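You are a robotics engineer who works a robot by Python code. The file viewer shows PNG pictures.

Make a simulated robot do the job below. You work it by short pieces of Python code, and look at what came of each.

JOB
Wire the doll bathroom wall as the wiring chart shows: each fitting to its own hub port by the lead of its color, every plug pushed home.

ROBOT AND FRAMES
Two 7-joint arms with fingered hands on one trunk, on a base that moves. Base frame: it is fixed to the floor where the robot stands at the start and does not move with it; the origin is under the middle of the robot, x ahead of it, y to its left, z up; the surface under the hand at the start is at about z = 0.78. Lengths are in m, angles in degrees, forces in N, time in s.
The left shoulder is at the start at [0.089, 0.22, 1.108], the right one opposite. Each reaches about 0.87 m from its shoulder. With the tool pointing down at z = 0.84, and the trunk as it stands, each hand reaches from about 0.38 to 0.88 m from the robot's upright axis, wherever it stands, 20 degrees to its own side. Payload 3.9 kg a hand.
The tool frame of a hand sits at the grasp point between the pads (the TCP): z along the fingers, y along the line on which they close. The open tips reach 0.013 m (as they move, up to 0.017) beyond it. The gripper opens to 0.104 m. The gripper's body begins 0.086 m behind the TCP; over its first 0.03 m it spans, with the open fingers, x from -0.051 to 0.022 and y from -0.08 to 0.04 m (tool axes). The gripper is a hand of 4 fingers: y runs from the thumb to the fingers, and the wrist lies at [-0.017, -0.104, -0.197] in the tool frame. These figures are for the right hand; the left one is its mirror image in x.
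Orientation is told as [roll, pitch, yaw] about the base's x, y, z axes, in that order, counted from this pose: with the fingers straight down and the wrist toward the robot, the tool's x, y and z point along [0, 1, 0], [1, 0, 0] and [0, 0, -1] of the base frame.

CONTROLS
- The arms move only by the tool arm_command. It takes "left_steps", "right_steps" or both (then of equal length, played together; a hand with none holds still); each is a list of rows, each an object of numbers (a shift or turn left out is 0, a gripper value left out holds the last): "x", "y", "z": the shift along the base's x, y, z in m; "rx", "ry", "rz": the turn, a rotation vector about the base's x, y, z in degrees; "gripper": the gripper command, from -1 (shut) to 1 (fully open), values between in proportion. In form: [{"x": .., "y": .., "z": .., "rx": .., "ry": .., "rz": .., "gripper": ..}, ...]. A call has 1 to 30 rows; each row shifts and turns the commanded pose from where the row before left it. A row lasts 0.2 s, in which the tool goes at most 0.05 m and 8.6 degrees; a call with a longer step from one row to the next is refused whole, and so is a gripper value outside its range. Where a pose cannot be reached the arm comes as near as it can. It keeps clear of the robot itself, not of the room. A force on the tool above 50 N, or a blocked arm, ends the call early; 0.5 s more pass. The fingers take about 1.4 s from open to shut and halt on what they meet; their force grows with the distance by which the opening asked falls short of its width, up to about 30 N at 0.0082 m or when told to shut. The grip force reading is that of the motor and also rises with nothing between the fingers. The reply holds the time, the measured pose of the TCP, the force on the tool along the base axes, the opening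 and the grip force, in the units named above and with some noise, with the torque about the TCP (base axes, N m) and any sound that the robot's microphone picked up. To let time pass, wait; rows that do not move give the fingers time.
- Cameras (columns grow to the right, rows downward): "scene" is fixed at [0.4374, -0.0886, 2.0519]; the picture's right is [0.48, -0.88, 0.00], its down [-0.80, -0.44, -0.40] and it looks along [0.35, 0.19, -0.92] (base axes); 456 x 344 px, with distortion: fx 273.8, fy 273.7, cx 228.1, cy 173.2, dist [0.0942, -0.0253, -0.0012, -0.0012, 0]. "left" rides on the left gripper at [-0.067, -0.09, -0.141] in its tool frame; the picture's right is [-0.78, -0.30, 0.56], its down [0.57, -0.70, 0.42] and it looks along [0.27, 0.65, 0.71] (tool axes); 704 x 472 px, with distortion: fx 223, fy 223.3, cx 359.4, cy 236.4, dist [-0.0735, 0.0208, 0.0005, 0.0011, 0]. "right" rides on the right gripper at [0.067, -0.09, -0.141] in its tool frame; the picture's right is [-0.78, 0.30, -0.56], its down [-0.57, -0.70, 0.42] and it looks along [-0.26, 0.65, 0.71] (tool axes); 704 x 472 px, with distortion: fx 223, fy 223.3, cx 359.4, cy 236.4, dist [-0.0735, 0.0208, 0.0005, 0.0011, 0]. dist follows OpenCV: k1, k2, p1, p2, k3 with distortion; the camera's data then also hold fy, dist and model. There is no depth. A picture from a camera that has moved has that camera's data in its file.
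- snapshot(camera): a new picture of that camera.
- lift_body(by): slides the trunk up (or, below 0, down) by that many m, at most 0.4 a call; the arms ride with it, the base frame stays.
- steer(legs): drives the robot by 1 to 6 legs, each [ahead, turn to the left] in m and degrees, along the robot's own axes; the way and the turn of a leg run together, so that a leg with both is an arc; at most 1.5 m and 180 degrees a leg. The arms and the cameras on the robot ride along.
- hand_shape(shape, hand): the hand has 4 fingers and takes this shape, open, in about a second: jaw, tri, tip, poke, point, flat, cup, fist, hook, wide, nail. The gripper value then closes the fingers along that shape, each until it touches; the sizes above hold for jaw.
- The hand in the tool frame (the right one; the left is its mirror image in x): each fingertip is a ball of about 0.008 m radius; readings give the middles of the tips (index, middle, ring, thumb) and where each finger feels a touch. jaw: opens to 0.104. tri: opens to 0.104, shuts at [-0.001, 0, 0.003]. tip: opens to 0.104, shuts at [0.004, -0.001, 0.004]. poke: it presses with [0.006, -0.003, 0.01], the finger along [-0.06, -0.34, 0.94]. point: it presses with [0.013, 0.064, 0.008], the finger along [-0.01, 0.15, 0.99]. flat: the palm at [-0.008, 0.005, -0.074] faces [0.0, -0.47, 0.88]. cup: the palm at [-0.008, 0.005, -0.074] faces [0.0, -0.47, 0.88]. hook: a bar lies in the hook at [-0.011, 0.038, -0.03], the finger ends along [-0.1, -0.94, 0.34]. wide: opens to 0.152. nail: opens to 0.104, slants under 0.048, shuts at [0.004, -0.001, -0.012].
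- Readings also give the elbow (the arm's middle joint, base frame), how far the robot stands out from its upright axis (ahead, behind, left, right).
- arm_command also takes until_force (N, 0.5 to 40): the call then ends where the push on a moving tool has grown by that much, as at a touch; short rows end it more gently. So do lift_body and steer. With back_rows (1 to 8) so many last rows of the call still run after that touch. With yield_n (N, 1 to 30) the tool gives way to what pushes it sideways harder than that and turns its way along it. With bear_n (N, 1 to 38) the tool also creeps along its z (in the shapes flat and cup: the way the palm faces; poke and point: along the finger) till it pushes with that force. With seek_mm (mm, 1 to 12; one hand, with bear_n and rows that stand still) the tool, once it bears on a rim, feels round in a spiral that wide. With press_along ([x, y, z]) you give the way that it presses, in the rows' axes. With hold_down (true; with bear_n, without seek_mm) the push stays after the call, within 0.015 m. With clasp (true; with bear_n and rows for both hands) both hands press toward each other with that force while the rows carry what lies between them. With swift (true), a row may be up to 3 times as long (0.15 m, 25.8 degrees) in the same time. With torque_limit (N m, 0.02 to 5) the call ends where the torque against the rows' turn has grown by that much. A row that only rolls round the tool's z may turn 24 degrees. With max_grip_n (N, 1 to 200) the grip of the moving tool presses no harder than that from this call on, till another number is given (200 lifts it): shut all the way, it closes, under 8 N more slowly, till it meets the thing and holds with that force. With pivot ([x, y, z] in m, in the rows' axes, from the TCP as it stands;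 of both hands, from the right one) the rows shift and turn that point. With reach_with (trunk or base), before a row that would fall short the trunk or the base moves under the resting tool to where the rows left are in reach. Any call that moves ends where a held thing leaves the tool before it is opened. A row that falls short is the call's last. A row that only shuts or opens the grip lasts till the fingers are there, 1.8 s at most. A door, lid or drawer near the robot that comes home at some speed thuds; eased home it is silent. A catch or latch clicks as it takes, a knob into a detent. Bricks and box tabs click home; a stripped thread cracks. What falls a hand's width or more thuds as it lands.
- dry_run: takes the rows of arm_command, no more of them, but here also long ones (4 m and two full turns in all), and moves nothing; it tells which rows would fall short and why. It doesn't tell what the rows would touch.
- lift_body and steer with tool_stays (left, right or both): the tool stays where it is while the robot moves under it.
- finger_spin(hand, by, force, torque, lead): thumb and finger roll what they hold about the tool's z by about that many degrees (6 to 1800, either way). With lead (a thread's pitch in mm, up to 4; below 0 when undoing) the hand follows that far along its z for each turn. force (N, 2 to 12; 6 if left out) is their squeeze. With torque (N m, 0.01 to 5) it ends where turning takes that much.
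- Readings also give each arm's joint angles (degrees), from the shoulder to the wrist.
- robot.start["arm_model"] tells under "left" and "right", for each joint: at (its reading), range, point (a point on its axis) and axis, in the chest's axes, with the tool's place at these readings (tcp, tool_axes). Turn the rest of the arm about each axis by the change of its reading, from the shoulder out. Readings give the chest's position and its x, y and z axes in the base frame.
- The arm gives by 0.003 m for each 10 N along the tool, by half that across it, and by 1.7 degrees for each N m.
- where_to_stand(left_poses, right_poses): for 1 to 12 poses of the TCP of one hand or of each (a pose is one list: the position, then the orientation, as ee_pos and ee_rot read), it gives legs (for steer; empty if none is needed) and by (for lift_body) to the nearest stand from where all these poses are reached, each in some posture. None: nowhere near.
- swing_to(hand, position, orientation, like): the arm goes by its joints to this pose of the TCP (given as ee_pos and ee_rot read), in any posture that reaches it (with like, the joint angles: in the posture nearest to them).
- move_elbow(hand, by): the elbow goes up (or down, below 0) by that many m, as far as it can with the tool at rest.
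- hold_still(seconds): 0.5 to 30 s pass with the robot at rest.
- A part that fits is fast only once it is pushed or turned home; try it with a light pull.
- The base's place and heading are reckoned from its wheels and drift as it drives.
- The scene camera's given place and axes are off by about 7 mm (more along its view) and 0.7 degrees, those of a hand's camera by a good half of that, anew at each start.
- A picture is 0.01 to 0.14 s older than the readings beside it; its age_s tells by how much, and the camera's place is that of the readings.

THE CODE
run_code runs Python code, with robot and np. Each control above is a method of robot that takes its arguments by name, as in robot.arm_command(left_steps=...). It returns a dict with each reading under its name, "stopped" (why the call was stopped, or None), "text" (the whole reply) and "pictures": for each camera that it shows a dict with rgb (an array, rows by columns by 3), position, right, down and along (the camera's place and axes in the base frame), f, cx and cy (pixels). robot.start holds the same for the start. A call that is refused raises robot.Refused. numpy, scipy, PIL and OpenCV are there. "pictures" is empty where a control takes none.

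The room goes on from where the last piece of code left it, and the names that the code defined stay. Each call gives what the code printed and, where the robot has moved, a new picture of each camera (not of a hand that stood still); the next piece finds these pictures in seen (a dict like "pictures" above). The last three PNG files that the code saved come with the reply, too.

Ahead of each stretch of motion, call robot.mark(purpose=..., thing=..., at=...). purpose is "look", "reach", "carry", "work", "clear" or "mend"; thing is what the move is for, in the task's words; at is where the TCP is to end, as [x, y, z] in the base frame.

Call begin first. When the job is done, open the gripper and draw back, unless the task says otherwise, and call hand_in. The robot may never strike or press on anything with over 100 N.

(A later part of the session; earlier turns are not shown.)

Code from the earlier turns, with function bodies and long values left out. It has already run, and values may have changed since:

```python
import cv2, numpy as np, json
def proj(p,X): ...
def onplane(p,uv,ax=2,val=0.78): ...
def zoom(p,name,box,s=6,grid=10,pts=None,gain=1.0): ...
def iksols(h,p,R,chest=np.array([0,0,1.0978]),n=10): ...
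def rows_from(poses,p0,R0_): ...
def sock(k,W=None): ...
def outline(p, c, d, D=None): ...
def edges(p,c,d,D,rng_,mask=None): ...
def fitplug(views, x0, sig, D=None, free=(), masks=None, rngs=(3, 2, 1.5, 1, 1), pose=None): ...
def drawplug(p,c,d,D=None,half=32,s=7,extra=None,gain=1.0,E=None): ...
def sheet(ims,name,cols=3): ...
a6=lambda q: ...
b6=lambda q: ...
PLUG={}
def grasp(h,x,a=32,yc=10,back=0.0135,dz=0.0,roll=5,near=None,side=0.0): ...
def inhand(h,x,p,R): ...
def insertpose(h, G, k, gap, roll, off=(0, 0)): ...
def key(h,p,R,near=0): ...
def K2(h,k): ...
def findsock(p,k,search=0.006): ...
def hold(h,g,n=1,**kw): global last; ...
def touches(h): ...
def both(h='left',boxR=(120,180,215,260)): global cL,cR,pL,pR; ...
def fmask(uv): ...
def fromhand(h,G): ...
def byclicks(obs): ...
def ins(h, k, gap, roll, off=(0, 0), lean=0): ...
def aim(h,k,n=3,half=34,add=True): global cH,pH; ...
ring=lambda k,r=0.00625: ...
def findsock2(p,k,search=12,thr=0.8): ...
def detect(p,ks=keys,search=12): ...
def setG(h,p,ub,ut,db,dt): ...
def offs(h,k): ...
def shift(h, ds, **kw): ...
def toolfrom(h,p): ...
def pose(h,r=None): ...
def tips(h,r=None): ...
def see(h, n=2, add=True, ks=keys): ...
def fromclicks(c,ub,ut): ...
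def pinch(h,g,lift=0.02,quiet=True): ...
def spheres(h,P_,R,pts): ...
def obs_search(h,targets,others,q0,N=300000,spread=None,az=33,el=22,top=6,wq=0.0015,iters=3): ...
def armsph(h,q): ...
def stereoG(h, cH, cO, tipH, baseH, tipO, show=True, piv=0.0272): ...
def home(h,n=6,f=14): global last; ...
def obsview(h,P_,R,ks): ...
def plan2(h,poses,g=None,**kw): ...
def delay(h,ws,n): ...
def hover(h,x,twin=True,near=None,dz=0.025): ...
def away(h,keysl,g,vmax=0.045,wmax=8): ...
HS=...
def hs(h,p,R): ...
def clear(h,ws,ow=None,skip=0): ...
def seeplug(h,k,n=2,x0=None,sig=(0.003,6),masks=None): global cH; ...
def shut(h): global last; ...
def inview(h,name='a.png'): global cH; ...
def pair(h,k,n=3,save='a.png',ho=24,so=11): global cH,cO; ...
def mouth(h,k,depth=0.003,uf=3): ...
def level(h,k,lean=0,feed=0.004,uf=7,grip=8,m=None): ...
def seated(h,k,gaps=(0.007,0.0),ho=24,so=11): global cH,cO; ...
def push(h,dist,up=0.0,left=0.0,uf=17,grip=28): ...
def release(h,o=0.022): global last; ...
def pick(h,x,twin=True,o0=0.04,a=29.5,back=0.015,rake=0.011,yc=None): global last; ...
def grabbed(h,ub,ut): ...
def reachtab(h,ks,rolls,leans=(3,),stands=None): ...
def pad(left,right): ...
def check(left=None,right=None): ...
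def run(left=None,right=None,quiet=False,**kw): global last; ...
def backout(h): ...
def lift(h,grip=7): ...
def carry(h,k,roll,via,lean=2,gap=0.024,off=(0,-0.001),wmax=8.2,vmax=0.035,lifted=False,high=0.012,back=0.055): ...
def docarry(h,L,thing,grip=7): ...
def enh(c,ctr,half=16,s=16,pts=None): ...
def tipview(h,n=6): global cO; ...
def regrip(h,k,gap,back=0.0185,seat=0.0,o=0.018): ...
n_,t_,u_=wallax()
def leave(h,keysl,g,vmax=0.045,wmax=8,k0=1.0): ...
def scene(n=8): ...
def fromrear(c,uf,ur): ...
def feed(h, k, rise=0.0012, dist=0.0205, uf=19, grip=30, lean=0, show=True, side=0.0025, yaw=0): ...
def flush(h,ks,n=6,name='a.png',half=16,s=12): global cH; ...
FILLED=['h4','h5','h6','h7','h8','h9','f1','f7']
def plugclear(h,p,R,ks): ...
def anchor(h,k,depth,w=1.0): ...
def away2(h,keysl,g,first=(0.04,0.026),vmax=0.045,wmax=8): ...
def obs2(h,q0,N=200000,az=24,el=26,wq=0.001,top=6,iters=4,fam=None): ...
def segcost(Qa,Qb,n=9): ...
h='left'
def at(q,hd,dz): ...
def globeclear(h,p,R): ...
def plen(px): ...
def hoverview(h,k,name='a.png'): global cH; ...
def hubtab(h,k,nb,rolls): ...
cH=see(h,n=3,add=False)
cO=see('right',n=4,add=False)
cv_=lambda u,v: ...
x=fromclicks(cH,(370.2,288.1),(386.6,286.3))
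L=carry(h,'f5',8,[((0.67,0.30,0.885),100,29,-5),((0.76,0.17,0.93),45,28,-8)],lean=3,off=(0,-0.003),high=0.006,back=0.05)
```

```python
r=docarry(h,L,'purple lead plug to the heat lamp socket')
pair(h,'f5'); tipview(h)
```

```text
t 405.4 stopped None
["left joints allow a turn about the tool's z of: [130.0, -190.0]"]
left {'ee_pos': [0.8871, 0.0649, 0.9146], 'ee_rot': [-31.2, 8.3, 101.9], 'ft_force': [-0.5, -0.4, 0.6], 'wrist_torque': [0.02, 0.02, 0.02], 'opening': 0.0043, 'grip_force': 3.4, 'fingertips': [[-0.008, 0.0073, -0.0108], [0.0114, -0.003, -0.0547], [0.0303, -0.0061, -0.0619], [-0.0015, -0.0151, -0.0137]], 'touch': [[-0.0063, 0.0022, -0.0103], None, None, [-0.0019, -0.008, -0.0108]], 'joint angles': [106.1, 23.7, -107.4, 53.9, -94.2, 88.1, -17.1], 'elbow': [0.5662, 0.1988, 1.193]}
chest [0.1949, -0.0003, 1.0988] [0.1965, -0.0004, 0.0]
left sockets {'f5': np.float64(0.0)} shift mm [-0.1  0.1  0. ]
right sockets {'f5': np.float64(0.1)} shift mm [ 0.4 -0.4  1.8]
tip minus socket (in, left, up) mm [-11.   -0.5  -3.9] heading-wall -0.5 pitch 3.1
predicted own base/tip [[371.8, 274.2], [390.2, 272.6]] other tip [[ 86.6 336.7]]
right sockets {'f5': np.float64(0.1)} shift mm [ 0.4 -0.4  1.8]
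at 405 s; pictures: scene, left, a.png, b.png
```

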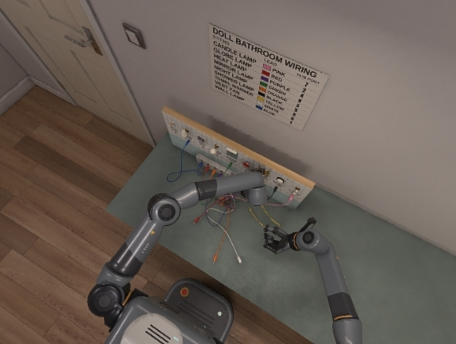

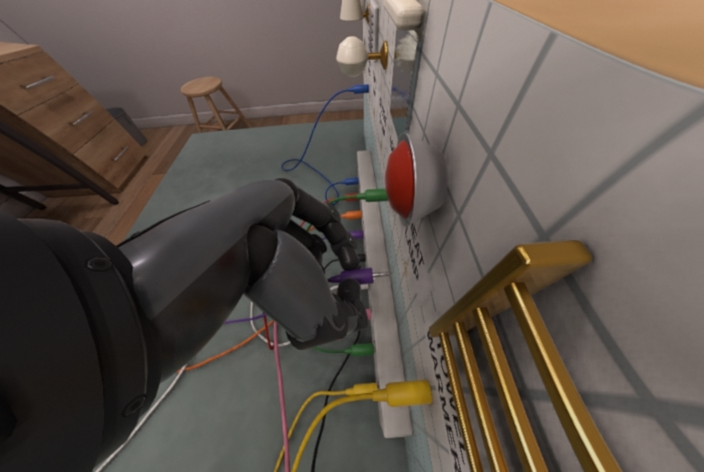

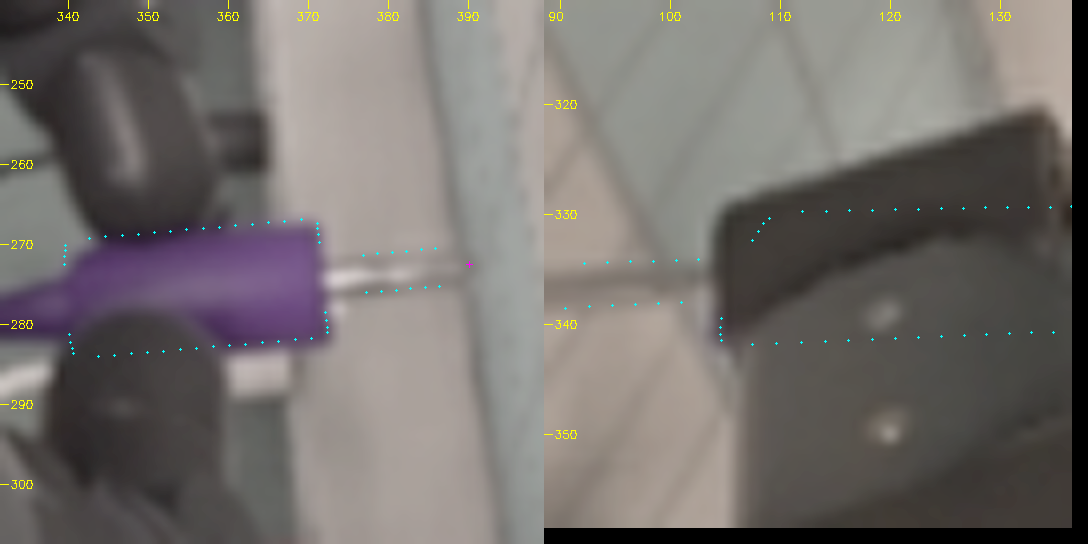

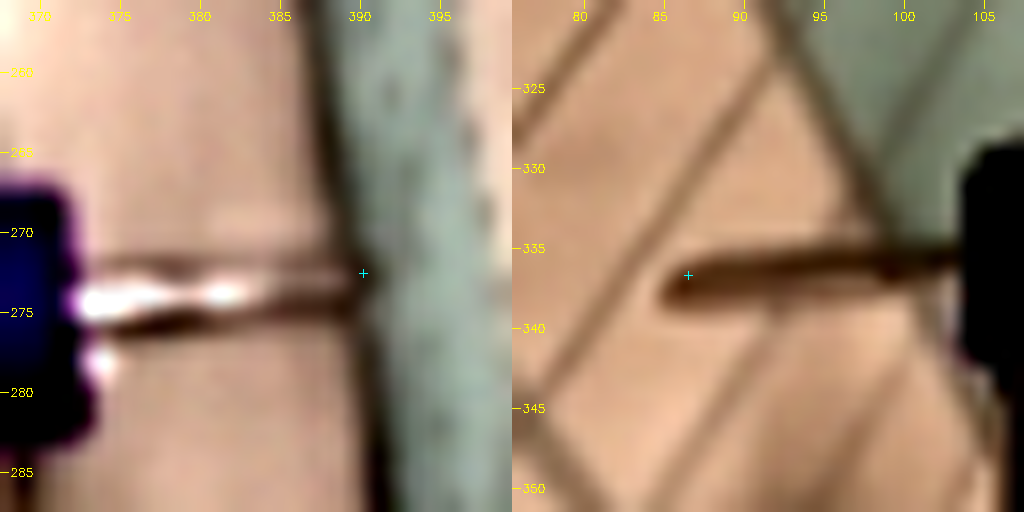

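```python
stereoG(h,cH,cO,(391.0,273.1),(372.0,274.4),(84.9,337.5),show=False)
robot.mark(purpose='work',thing='purple lead plug into the heat lamp socket',at=[float(v) for v in pose(h)[0]+0.03*n_])
r=mouth(h,'f5'); pair(h,'f5')
```

```text
resid [array([0., 0.]), array([0.1, 0. ])] pinch to tip 0.0313 a_eff 28.6 skew 17.0
tip minus socket (in, left, up) mm [-10.6  -1.4  -2.9] heading-wall -2.5 pitch 4.9
t 406.8 stopped None
["left joints allow a turn about the tool's z of: [130.0, -190.0]"]
left {'ee_pos': [0.9007, 0.0661, 0.9194], 'ee_rot': [-31.2, 8.3, 102.0], 'ft_force': [-1.1, -0.2, 0.1], 'wrist_torque': [0.0, -0.05, -0.02], 'opening': 0.0047, 'grip_force': 3.3, 'fingertips': [[-0.008, 0.0073, -0.0108], [0.0111, -0.0038, -0.0528], [0.0305, -0.0058, -0.0607], [-0.0015, -0.0151, -0.0137]], 'touch': [[-0.0058, 0.0028, -0.0101], None, None, [-0.0026, -0.0088, -0.0095]], 'joint angles': [105.4, 22.0, -107.2, 49.0, -94.3, 88.0, -20.1], 'elbow': [0.5645, 0.1896, 1.1864]}
chest [0.1948, -0.0004, 1.0988] [0.1965, -0.0004, 0.0]
tip minus socket (in, left, up) mm [2.1 0.5 1.3] heading-wall -2.4 pitch 4.8
predicted own base/tip [[372.4, 274.4], [391.0, 273.1]] other tip [[ 64.5 341.9]]
at 407 s; pictures: scene, left, a.png
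```

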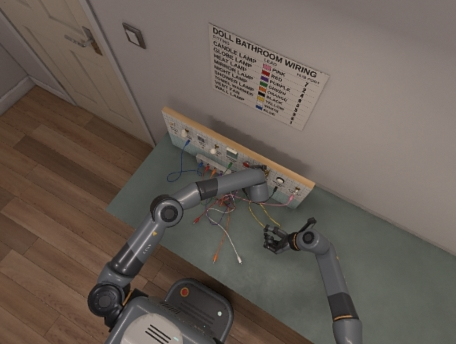

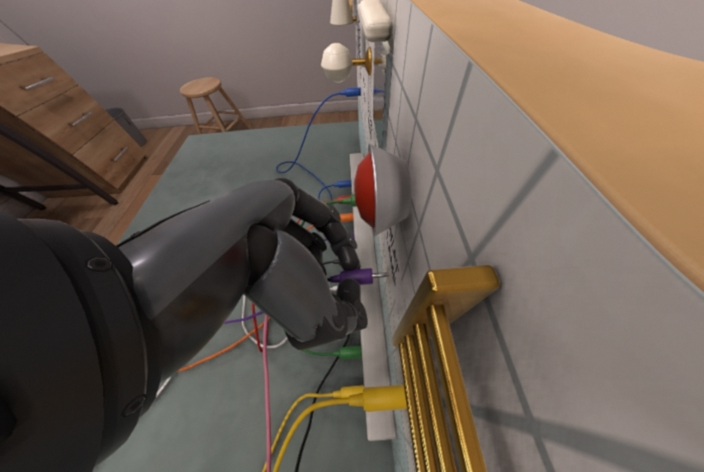

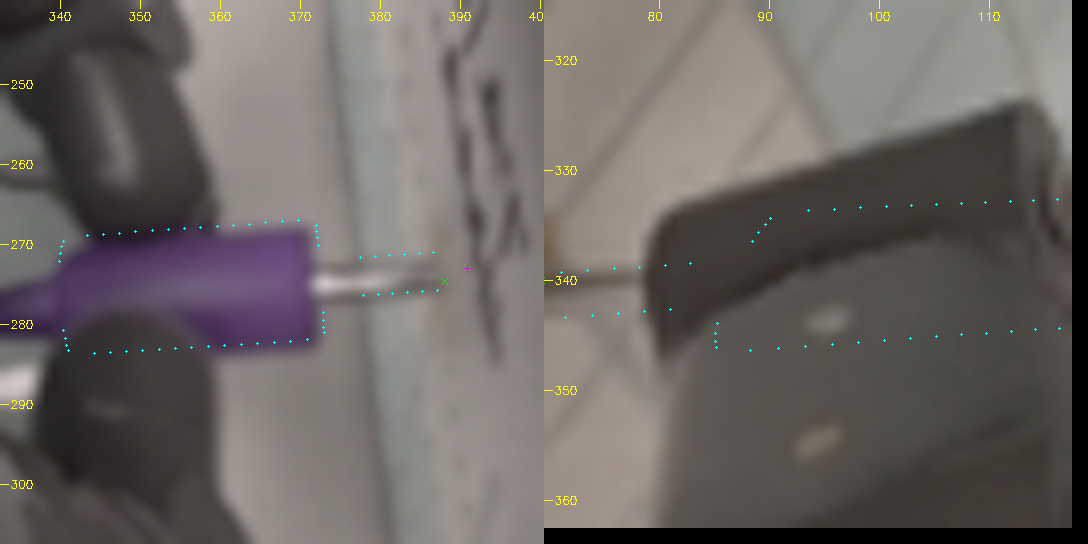

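```python
cO=see('right',n=6,add=False);cH=see(h,n=6,add=False)
sheet([enh(c,proj(c,sock('f5')-0.002*n_)[0],pts=proj(c,sock('f5'))) for c in (cH,cO)],'b.png')
```

```text
at 407 s; pictures: b.png
```

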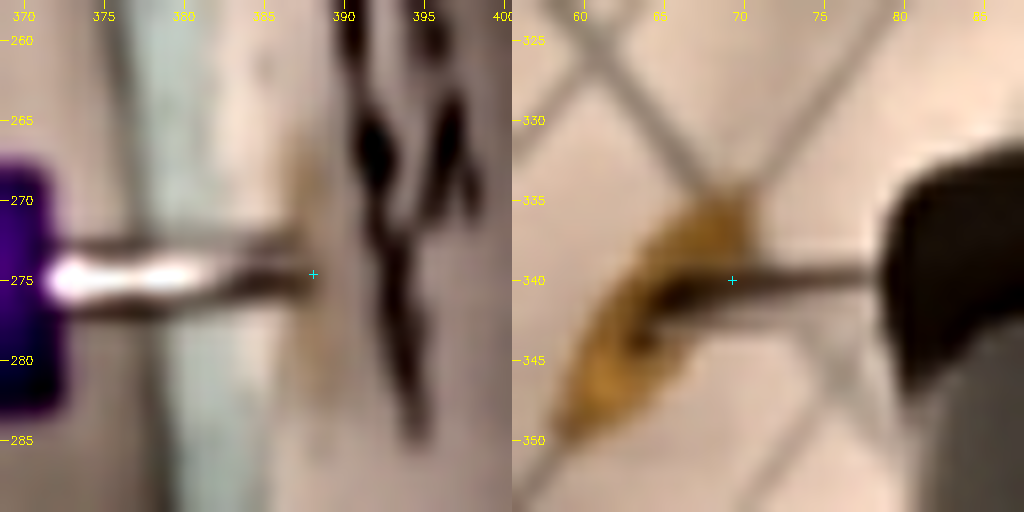

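```python
anchor(h,'f5',0.0025,0.7)
r=feed(h,'f5',lean=2,dist=0.0225,uf=21,show=False)
flush(h,('f5','f6','f4'),n=6)
```

```text
anchor mm [ 0.3 -0.6 -1.1]
angle 5.4 off [-0.1 -1.5  3.3]
left clearance wall/lamps/table/other [-0.002  0.011  0.139  0.083] at rows [0 0 0 0]
t 409.1 stopped None
["left joints allow a turn about the tool's z of: [230.0, -40.0]", 'heard: snap']
left {'ee_pos': [0.9152, 0.0626, 0.9227], 'ee_rot': [-33.2, 8.5, 102.0], 'ft_force': [-16.2, 6.0, -0.1], 'wrist_torque': [-0.06, -0.1, 0.08], 'opening': 0.0014, 'grip_force': 30.1, 'fingertips': [[-0.0086, 0.0078, -0.0093], [0.0109, -0.0023, -0.0574], [0.03, -0.0044, -0.0637], [0.0024, -0.0116, -0.0139]], 'touch': [[-0.0051, 0.0034, -0.0048], None, None, [-0.001, -0.0068, -0.0062]], 'joint angles': [104.4, 18.6, -107.4, 42.5, -95.2, 87.0, -21.8], 'elbow': [0.5676, 0.1757, 1.1785]}
chest [0.1926, 0.0004, 1.0992] [0.1964, -0.0004, 0.0]
tips [[0.9153, 0.0724, 0.9339], [0.9079, 0.0509, 0.9346]]
touch 0 [0.9159 0.0672 0.9289]
touch 3 [0.9139 0.0563 0.9294]
at 409 s; pictures: scene, left, a.png
```

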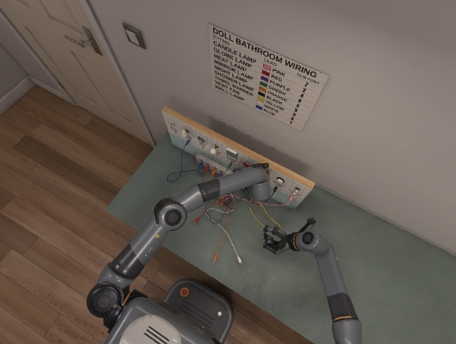

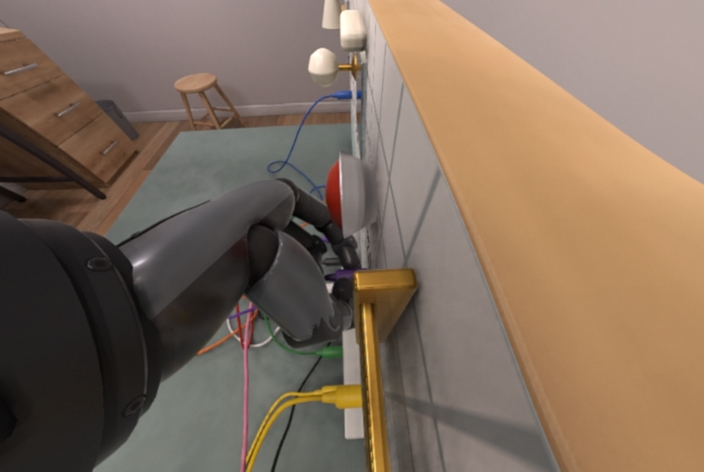

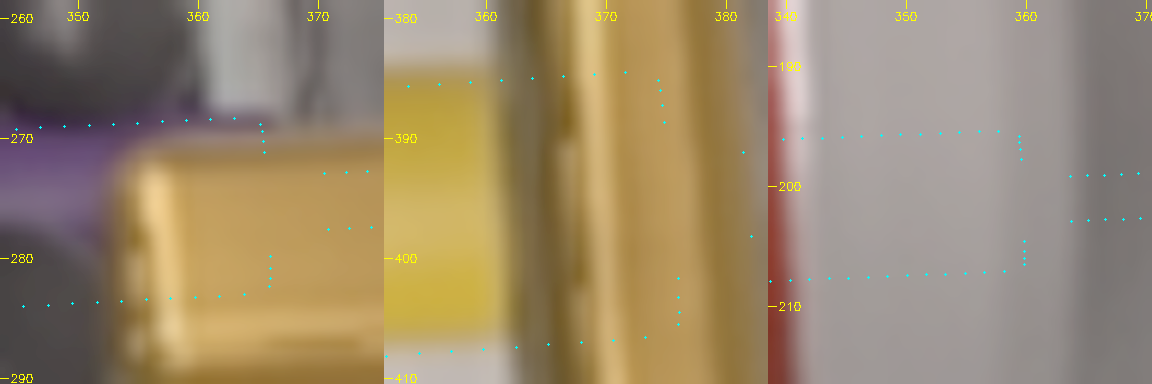

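```python
robot.mark(purpose='clear',thing='purple lead plug in the heat lamp socket',at=[float(v) for v in pose(h)[0]-0.009*n_])
release(h); FILLED.append('f5')
cO=see('right',n=4,add=False)
PLUG['red2']=np.array([0.638,0.176,0.786,163.5,0])
q=proj(cO,PLUG['red2'][:3])[0];print(q)
zoom(cO,'a.png',(150,220,400,370),s=5,gain=1.3,pts=[q])
zoom(cO,'b.png',(50,310,130,380),s=10,gain=1.3,pts=proj(cO,sock('f5')))
```

```text
None 0.0233 [1.4, -0.9, -0.9] None []
[310.99352293 293.16387444]
at 411 s; pictures: scene, left, a.png, b.png
```

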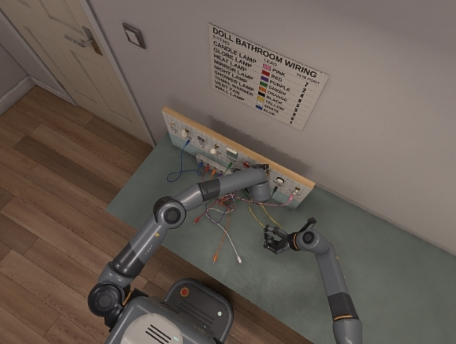

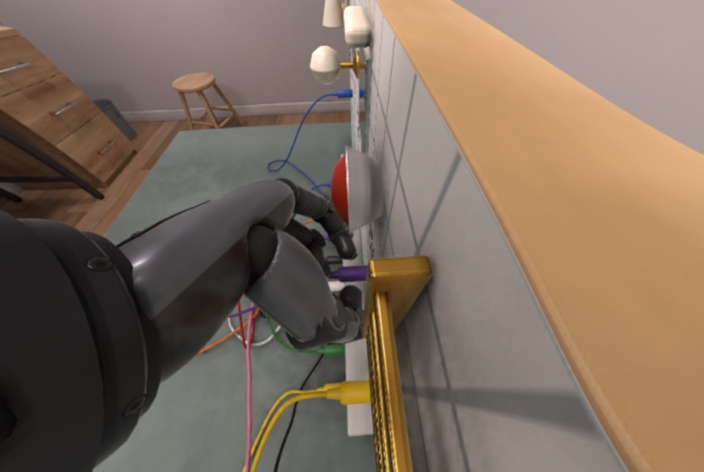

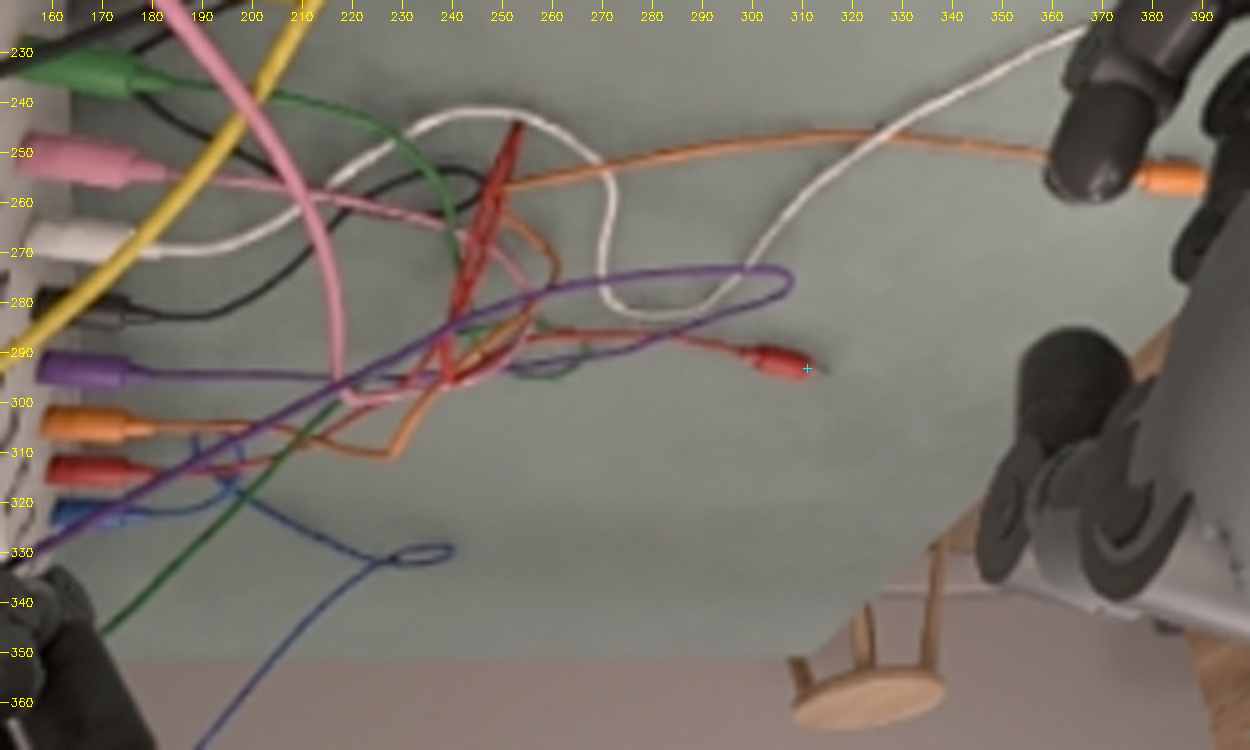

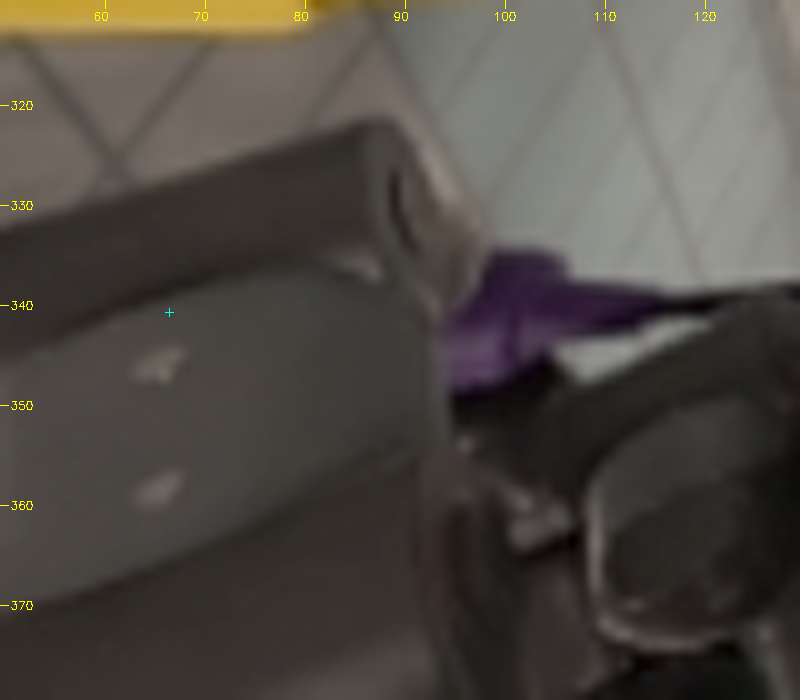

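```python
c=scene(12)
zoom(c,'a.png',(180,175,260,245),s=14,gain=1.3,pts=proj(c,PLUG['red2'][:3]))
cH=see(h,n=4,add=False);zoom(cH,'b.png',(180,280,330,380),s=8,gain=1.3)
for z in (0.783,0.80,0.82,0.84):
    P_=onplane(cO,[(307.5,276),(285,287),(270,291),(280,275),(255,279)],2,z);print(z,np.round(P_,3).tolist(),proj(c,P_).round(1).tolist())
```

```text
0.783 [[0.666, 0.118, 0.783], [0.698, 0.167, 0.783], [0.724, 0.188, 0.783], [0.719, 0.126, 0.783], [0.761, 0.15, 0.783]] [[207.7, 222.7], [202.2, 211.9], [201.1, 205.2], [211.8, 212.1], [211.8, 202.3]]
0.8 [[0.675, 0.094, 0.8], [0.705, 0.14, 0.8], [0.729, 0.16, 0.8], [0.724, 0.102, 0.8], [0.763, 0.124, 0.8]] [[212.9, 222.5], [207.6, 212.3], [206.6, 205.9], [216.7, 212.5], [216.7, 203.2]]
0.82 [[0.686, 0.067, 0.82], [0.713, 0.108, 0.82], [0.735, 0.127, 0.82], [0.731, 0.074, 0.82], [0.767, 0.094, 0.82]] [[219.3, 222.3], [214.2, 212.8], [213.2, 206.9], [222.7, 213.0], [222.6, 204.3]]
0.84 [[0.696, 0.039, 0.84], [0.721, 0.077, 0.84], [0.741, 0.093, 0.84], [0.737, 0.045, 0.84], [0.77, 0.064, 0.84]] [[225.8, 222.2], [221.1, 213.3], [220.0, 207.8], [228.9, 213.5], [228.7, 205.5]]
at 411 s; pictures: a.png, b.png
```

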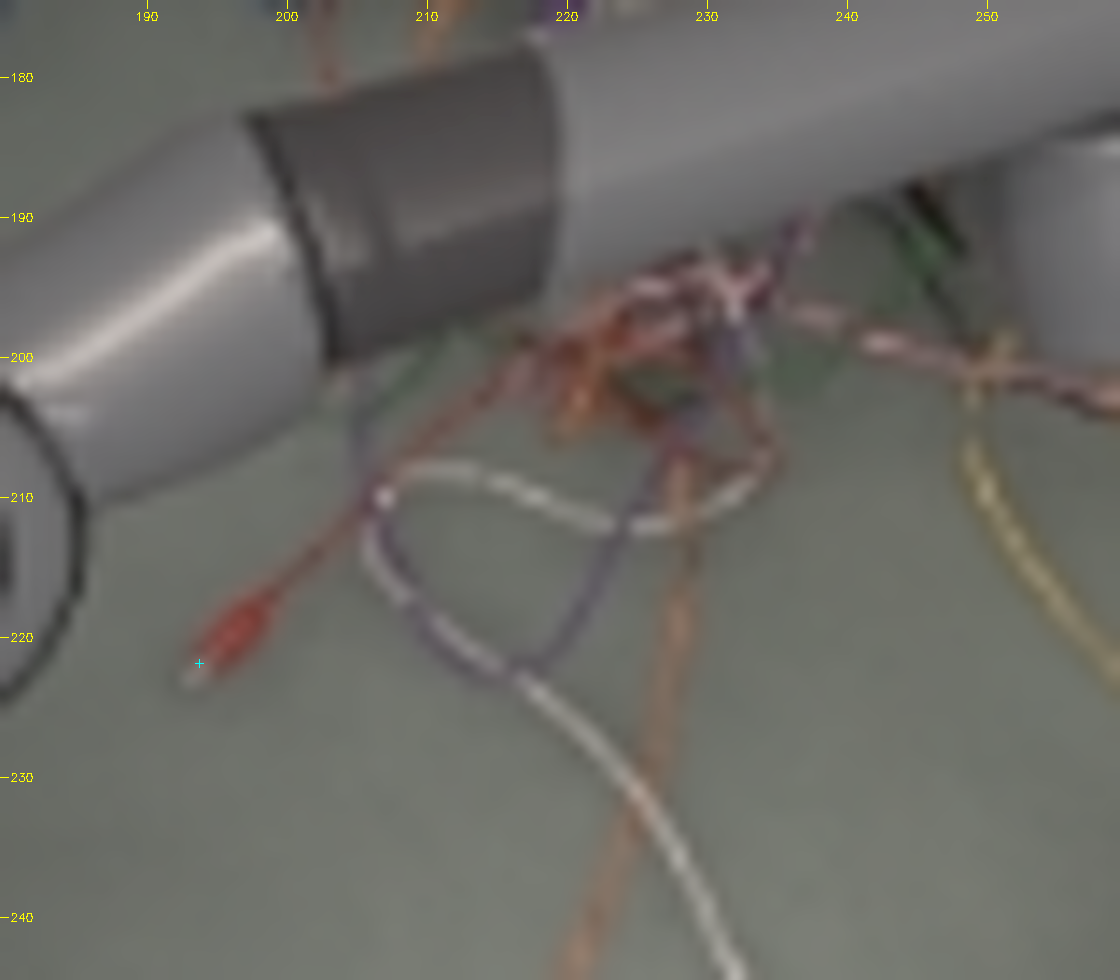

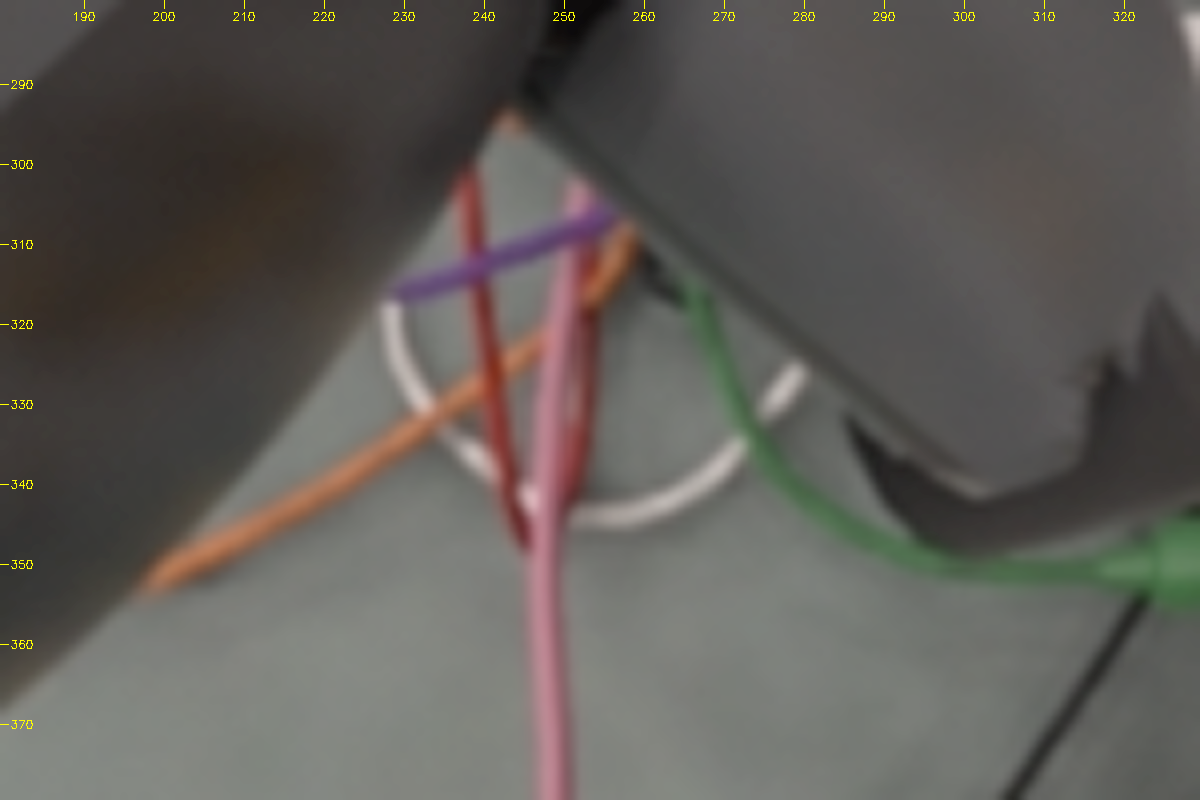

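```python
hv=hover(h,PLUG['red2'],twin=False,near=165,dz=0.02);print(hv)
L=away2(h,[((0.78,0.11,0.955),50,29,-7),((0.675,0.175,0.895),125,29,-4),((0.648,0.178,0.83),168,29.5,-3),hv],0.024,first=(0.045,0.03))
print(len(L),check(left=L));clear(h,L)
PC=np.array([[0.90,0.062,0.931],[0.86,0.062,0.915],[0.80,0.06,0.87],[0.735,0.07,0.83],[0.68,0.08,0.81],[0.685,0.12,0.805],[0.705,0.15,0.795],[0.729,0.18,0.79]])
PCd=np.vstack([np.linspace(a,b,8) for a,b in zip(PC[:-1],PC[1:])])
for p,R,g in L:
    C=hs(h,p,R);print(p.round(3), np.round(key(h,p,R,90)[1:],0),plugclear(h,p,R,['f4','f6']),round((np.linalg.norm(C[:,None]-PCd[None],axis=2)-HS[:,3:4]).min(),3))
```

```text
(array([0.65049802, 0.17001293, 0.79715566]), np.float64(174.5), 29.5, -3)
23 every row is in reach
left clearance wall/lamps/table/other [0.019 0.021 0.02  0.082] at rows [ 0 17 22  0]
[0.896 0.063 0.933] [12. 33. -9.] {'f4': 27, 'f6': 25} 0.018
[0.861 0.07  0.949] [17. 33. -8.] {'f4': 45, 'f6': 43} 0.037
[0.839 0.08  0.952] [25. 32. -8.] {'f4': 63, 'f6': 58} 0.046
[0.82  0.089 0.953] [33. 31. -8.] {'f4': 77, 'f6': 73} 0.054
[0.804 0.098 0.952] [40. 30. -7.] {'f4': 90, 'f6': 86} 0.057
[0.789 0.106 0.95 ] [48. 30. -7.] {'f4': 91, 'f6': 98} 0.061
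[0.776 0.113 0.946] [56. 29. -7.] {'f4': 89, 'f6': 108} 0.066
[0.763 0.121 0.942] [63. 29. -6.] {'f4': 89, 'f6': 117} 0.071
[0.751 0.128 0.937] [71. 29. -6.] {'f4': 91, 'f6': 127} 0.078
[0.74  0.135 0.932] [79. 29. -6.] {'f4': 95, 'f6': 127} 0.085
[0.729 0.142 0.926] [86. 29. -6.] {'f4': 100, 'f6': 123} 0.093
[0.718 0.148 0.92 ] [94. 29. -5.] {'f4': 102, 'f6': 120} 0.102
[0.708 0.154 0.913] [102.  29.  -5.] {'f4': 107, 'f6': 120} 0.1
[0.698 0.16  0.906] [109.  29.  -5.] {'f4': 106, 'f6': 123} 0.096
[0.689 0.165 0.899] [117.  29.  -4.] {'f4': 93, 'f6': 130} 0.091
[0.681 0.169 0.89 ] [125.  29.  -4.] {'f4': 83, 'f6': 140} 0.086
[0.673 0.173 0.882] [132.  29.  -4.] {'f4': 77, 'f6': 152} 0.079
[0.666 0.175 0.872] [140.  29.  -4.] {'f4': 75, 'f6': 165} 0.07
[0.661 0.177 0.861] [148.  29.  -3.] {'f4': 76, 'f6': 180} 0.06
[0.656 0.177 0.849] [155.  29.  -3.] {'f4': 82, 'f6': 193} 0.048
[0.652 0.177 0.835] [163.  29.  -3.] {'f4': 91, 'f6': 202} 0.037
[0.649 0.174 0.815] [171.  29.  -3.] {'f4': 101, 'f6': 209} 0.019
[0.65  0.17  0.797] [174.  29.  -3.] {'f4': 101, 'f6': 212} 0.002
at 411 s; pictures: scene
```

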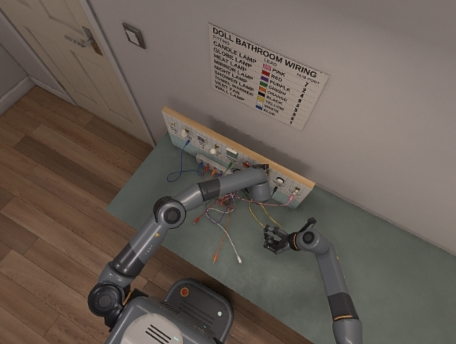

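```python
robot.mark(purpose='reach',thing='free plug of the red lead',at=[float(v) for v in L[-1][0]])
r=run(left=L); hoverview(h,'red2')
cO=see('right',n=4,add=False)
zoom(cO,'b.png',(40,220,400,400),s=4,gain=1.3)
```

```text
t 415.8 stopped None
["left joints allow a turn about the tool's z of: [290.0, -60.0]"]
left {'ee_pos': [0.6505, 0.1698, 0.7967], 'ee_rot': [-29.6, 3.5, -95.7], 'ft_force': [0.4, -0.2, 1.1], 'wrist_torque': [-0.01, 0.01, 0.0], 'opening': 0.0235, 'grip_force': 0.1, 'fingertips': [[-0.0094, 0.0192, -0.0121], [0.0107, -0.0026, -0.0458], [0.0299, -0.0074, -0.0539], [0.0004, -0.0208, -0.0132]], 'joint angles': [83.3, 61.4, -113.3, 79.6, -28.0, 71.9, 100.3], 'elbow': [0.5093, 0.4061, 1.1314]}
chest [0.1959, 0.0002, 1.0975] [0.1965, -0.0004, 0.0]
right sockets {'f3': np.float64(0.1)} shift mm [-0.  -0.4  0.2]
at 416 s; pictures: scene, left, a.png, b.png
```

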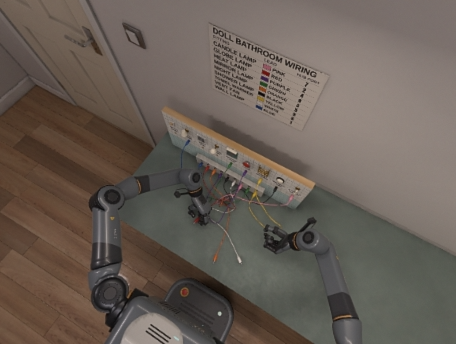

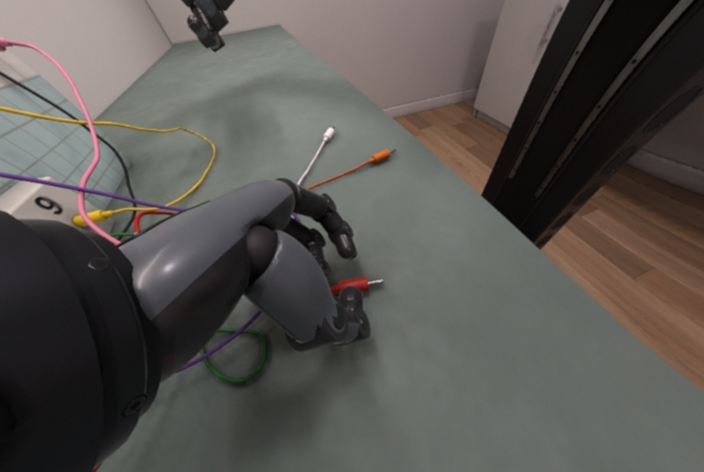

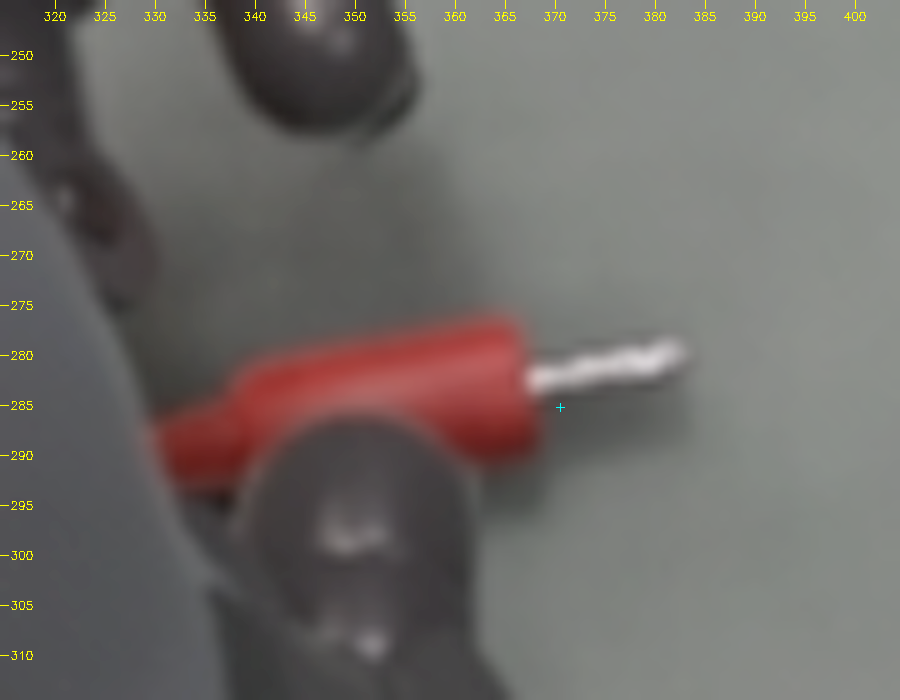

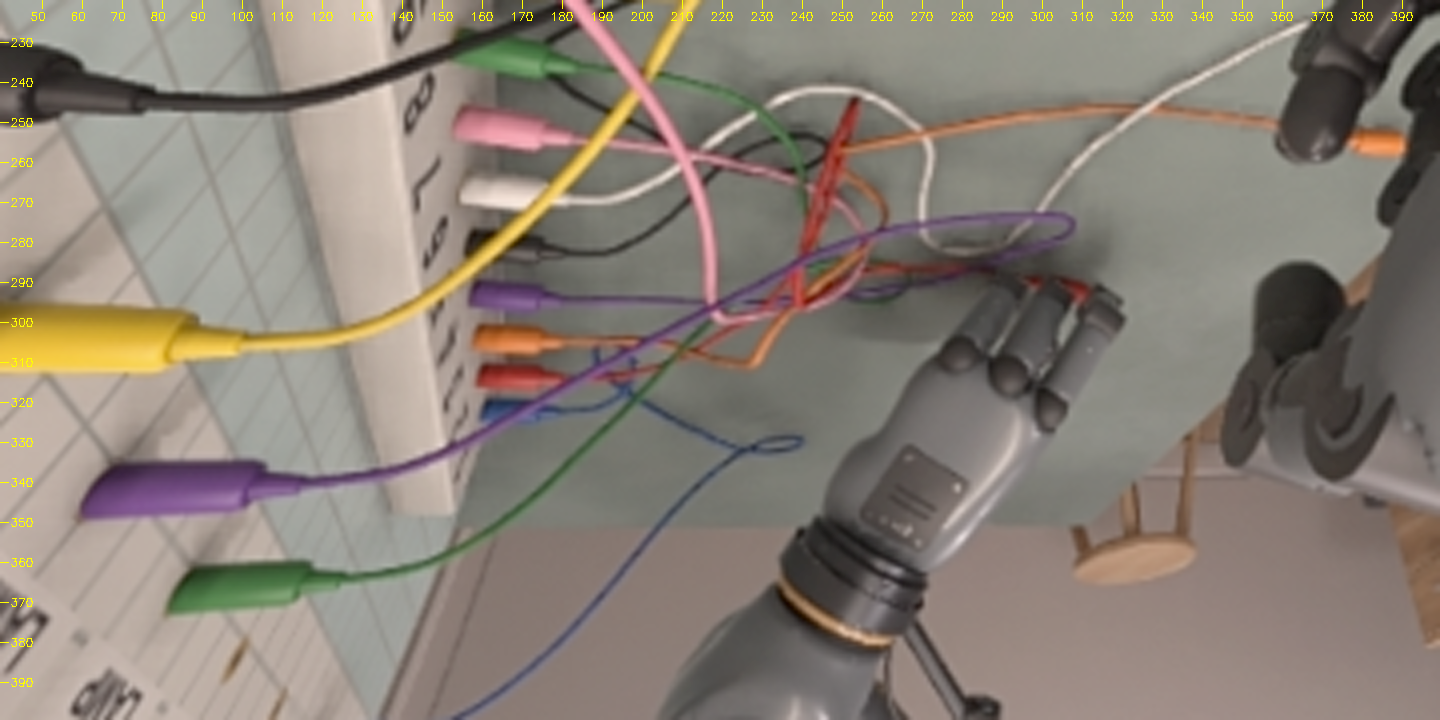

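```python
x=fromclicks(cH,(367.4,283.2),(383.0,280.3));print(x.round(4))
if pick(h,x,twin=False,back=0.0165): shut(h)
inview(h)
cO=see('right',n=4,add=False)
zoom(cO,'b.png',(200,230,360,350),s=7,gain=1.3)
```

```text
[  0.6396   0.1733   0.7862 166.0249   0.    ]
None 0.0235
tips [[0.6506, 0.1461, 0.7913], [0.6617, 0.1858, 0.7894]]
touch 3 [0.6616 0.1803 0.7798]
tips [[0.6505, 0.1461, 0.7909], [0.661, 0.1856, 0.7898]]
t 419.2 stopped None
["left joints allow a turn about the tool's z of: [290.0, -60.0]"]
left {'ee_pos': [0.654, 0.1654, 0.7769], 'ee_rot': [-29.2, 2.8, -92.8], 'ft_force': [0.4, 0.5, 2.6], 'wrist_torque': [-0.03, -0.09, -0.03], 'opening': 0.0051, 'grip_force': 5.1, 'fingertips': [[-0.0075, 0.007, -0.0115], [0.0103, -0.003, -0.0486], [0.0301, -0.007, -0.0556], [-0.001, -0.0141, -0.013]], 'touch': [[-0.0054, 0.0018, -0.0099], None, None, [-0.0012, -0.0072, -0.0099]], 'joint angles': [80.6, 60.5, -112.9, 78.4, -26.9, 69.0, 99.6], 'elbow': [0.5076, 0.4024, 1.1198]}
chest [0.1946, -0.0011, 1.0969] [0.1965, -0.0004, 0.0]
tips [[0.6527, 0.1578, 0.7902], [0.6601, 0.1786, 0.7894]]
touch 0 [0.654  0.163  0.7881]
touch 3 [0.6581 0.1719 0.7865]
right sockets {'f2': np.float64(0.1), 'f3': np.float64(0.1)} shift mm [-0.  -0.4  0.2]
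at 420 s; pictures: scene, left, a.png, b.png
```

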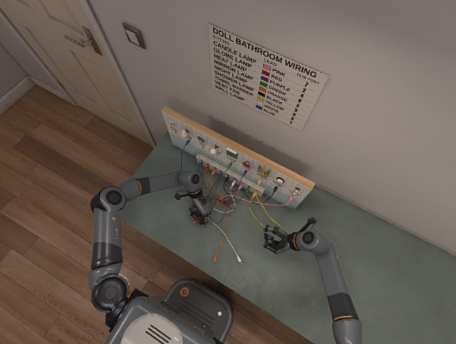

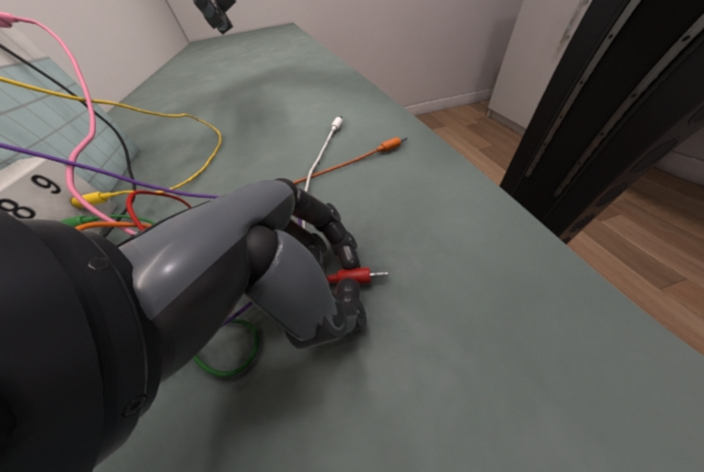

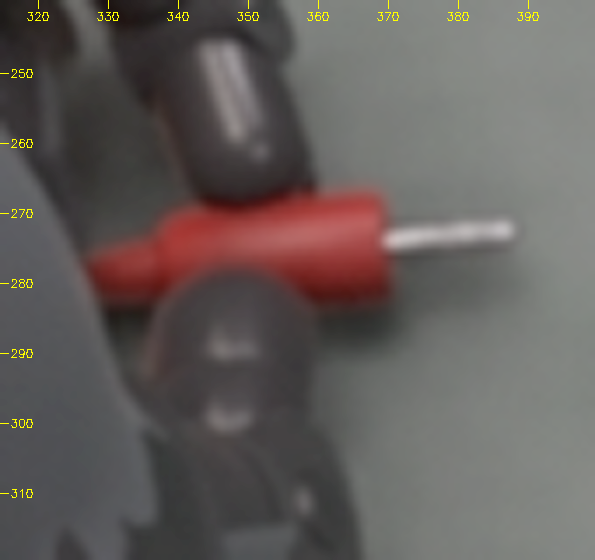

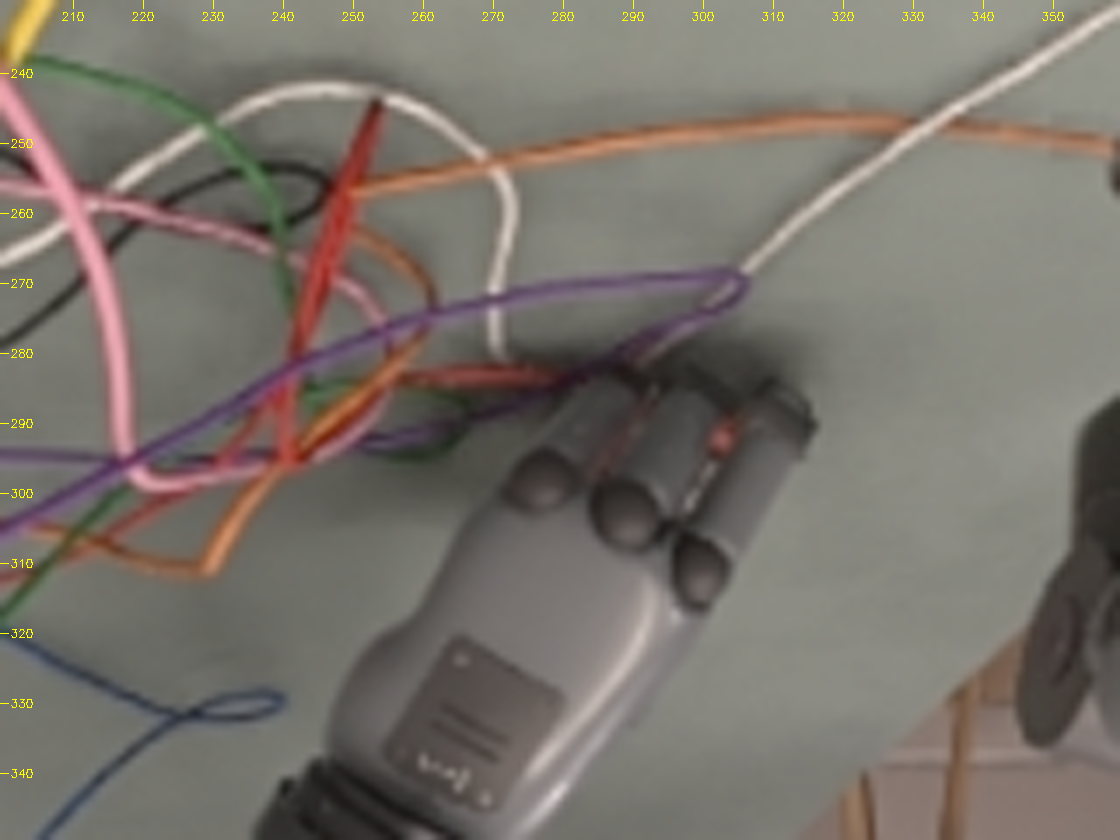

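```python
grabbed(h,(369.8,274.6),(388.0,272.7))
L=carry(h,'f3',10,[((0.685,0.18,0.87),125,29,-5),((0.765,0.205,0.91),50,31,-9)],lean=8,off=(0,-0.003),high=0.002,back=0.05)
for p,R,g in L: print(p.round(3), np.round(key(h,p,R,90)[1:],0),plugclear(h,p,R,['f4','f1']),globeclear(h,p,R))
for ln in (6,8,10,12):
  for ro in (0,10,20):
    p,R=ins(h,'f3',-0.002,ro,lean=ln);print(ln,ro,globeclear(h,p,R),plugclear(h,p,R,['f4']),end=' ');clear(h,[(p,R)])
```

```text
a_eff 30.0 skew 13.8 [-0.0151 -0.0057 -0.0014]
25 every row is in reach
left clearance wall/lamps/table/other [0.026 0.013 0.052 0.139] at rows [24  6  3 16]
left clearance wall/lamps/table/other [-0.    -0.006  0.132  0.206] at rows [0 0 0 0]
lens at home [0.905 0.154 1.087]
[0.653 0.167 0.785] [177.  29.  -3.] {'f4': 103, 'f1': 104} 81
[0.653 0.167 0.794] [177.  29.  -3.] {'f4': 104, 'f1': 106} 78
[0.654 0.167 0.812] [177.  29.  -3.] {'f4': 107, 'f1': 110} 71
[0.658 0.169 0.829] [169.  29.  -3.] {'f4': 93, 'f1': 116} 48
[0.663 0.171 0.838] [161.  29.  -3.] {'f4': 79, 'f1': 126} 32
[0.668 0.173 0.846] [153.  29.  -4.] {'f4': 68, 'f1': 139} 21
[0.673 0.175 0.853] [145.  29.  -4.] {'f4': 60, 'f1': 155} 18
[0.679 0.177 0.859] [136.  29.  -5.] {'f4': 58, 'f1': 172} 22
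[0.686 0.18  0.865] [128.  29.  -5.] {'f4': 59, 'f1': 190} 32
[0.693 0.182 0.871] [120.  29.  -5.] {'f4': 64, 'f1': 206} 45
[0.7   0.185 0.876] [112.  29.  -6.] {'f4': 72, 'f1': 211} 60
[0.708 0.187 0.881] [104.  30.  -6.] {'f4': 82, 'f1': 214} 75
[0.716 0.19  0.885] [96. 30. -7.] {'f4': 93, 'f1': 214} 87
[0.725 0.192 0.89 ] [88. 30. -7.] {'f4': 96, 'f1': 211} 88
[0.733 0.195 0.894] [80. 30. -7.] {'f4': 92, 'f1': 210} 90
[0.743 0.198 0.898] [72. 30. -8.] {'f4': 88, 'f1': 208} 93
[0.753 0.2   0.902] [64. 31. -8.] {'f4': 85, 'f1': 207} 98
[0.764 0.203 0.905] [55. 31. -9.] {'f4': 82, 'f1': 199} 102
[0.776 0.206 0.909] [47. 32. -9.] {'f4': 76, 'f1': 186} 105
[0.789 0.209 0.911] [ 39.  32. -10.] {'f4': 69, 'f1': 169} 106
[0.804 0.211 0.913] [ 31.  33. -10.] {'f4': 61, 'f1': 151} 98
[0.822 0.214 0.915] [ 23.  34. -11.] {'f4': 51, 'f1': 132} 89
[0.845 0.217 0.916] [ 15.  35. -11.] {'f4': 39, 'f1': 112} 73
[0.879 0.217 0.916] [ 10.  35. -12.] {'f4': 24, 'f1': 91} 42
[0.896 0.217 0.915] [ 10.  35. -12.] {'f4': 22, 'f1': 87} 27
6 0 9 {'f4': 16} left clearance wall/lamps/table/other [-0.002 -0.004  0.138  0.177] at rows [0 0 0 0]
6 10 3 {'f4': 21} left clearance wall/lamps/table/other [-0.001 -0.009  0.135  0.209] at rows [0 0 0 0]
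6 20 -1 {'f4': 26} left clearance wall/lamps/table/other [-0.    -0.009  0.132  0.242] at rows [0 0 0 0]
8 0 12 {'f4': 14} left clearance wall/lamps/table/other [-0.001 -0.002  0.135  0.175] at rows [0 0 0 0]
8 10 6 {'f4': 20} left clearance wall/lamps/table/other [-0.    -0.006  0.132  0.206] at rows [0 0 0 0]
8 20 3 {'f4': 25} left clearance wall/lamps/table/other [ 0.001 -0.006  0.129  0.239] at rows [0 0 0 0]
10 0 16 {'f4': 13} left clearance wall/lamps/table/other [-0.001  0.001  0.133  0.172] at rows [0 0 0 0]
10 10 9 {'f4': 20} left clearance wall/lamps/table/other [-0.    -0.003  0.13   0.203] at rows [0 0 0 0]
10 20 6 {'f4': 25} left clearance wall/lamps/table/other [ 0.001 -0.003  0.127  0.236] at rows [0 0 0 0]
12 0 19 {'f4': 12} left clearance wall/lamps/table/other [-0.001  0.004  0.13   0.169] at rows [0 0 0 0]
12 10 12 {'f4': 20} left clearance wall/lamps/table/other [0.    0.001 0.127 0.2  ] at rows [0 0 0 0]
12 20 9 {'f4': 25} left clearance wall/lamps/table/other [0.002 0.    0.124 0.233] at rows [0 0 0 0]
at 420 s; pictures: scene
```

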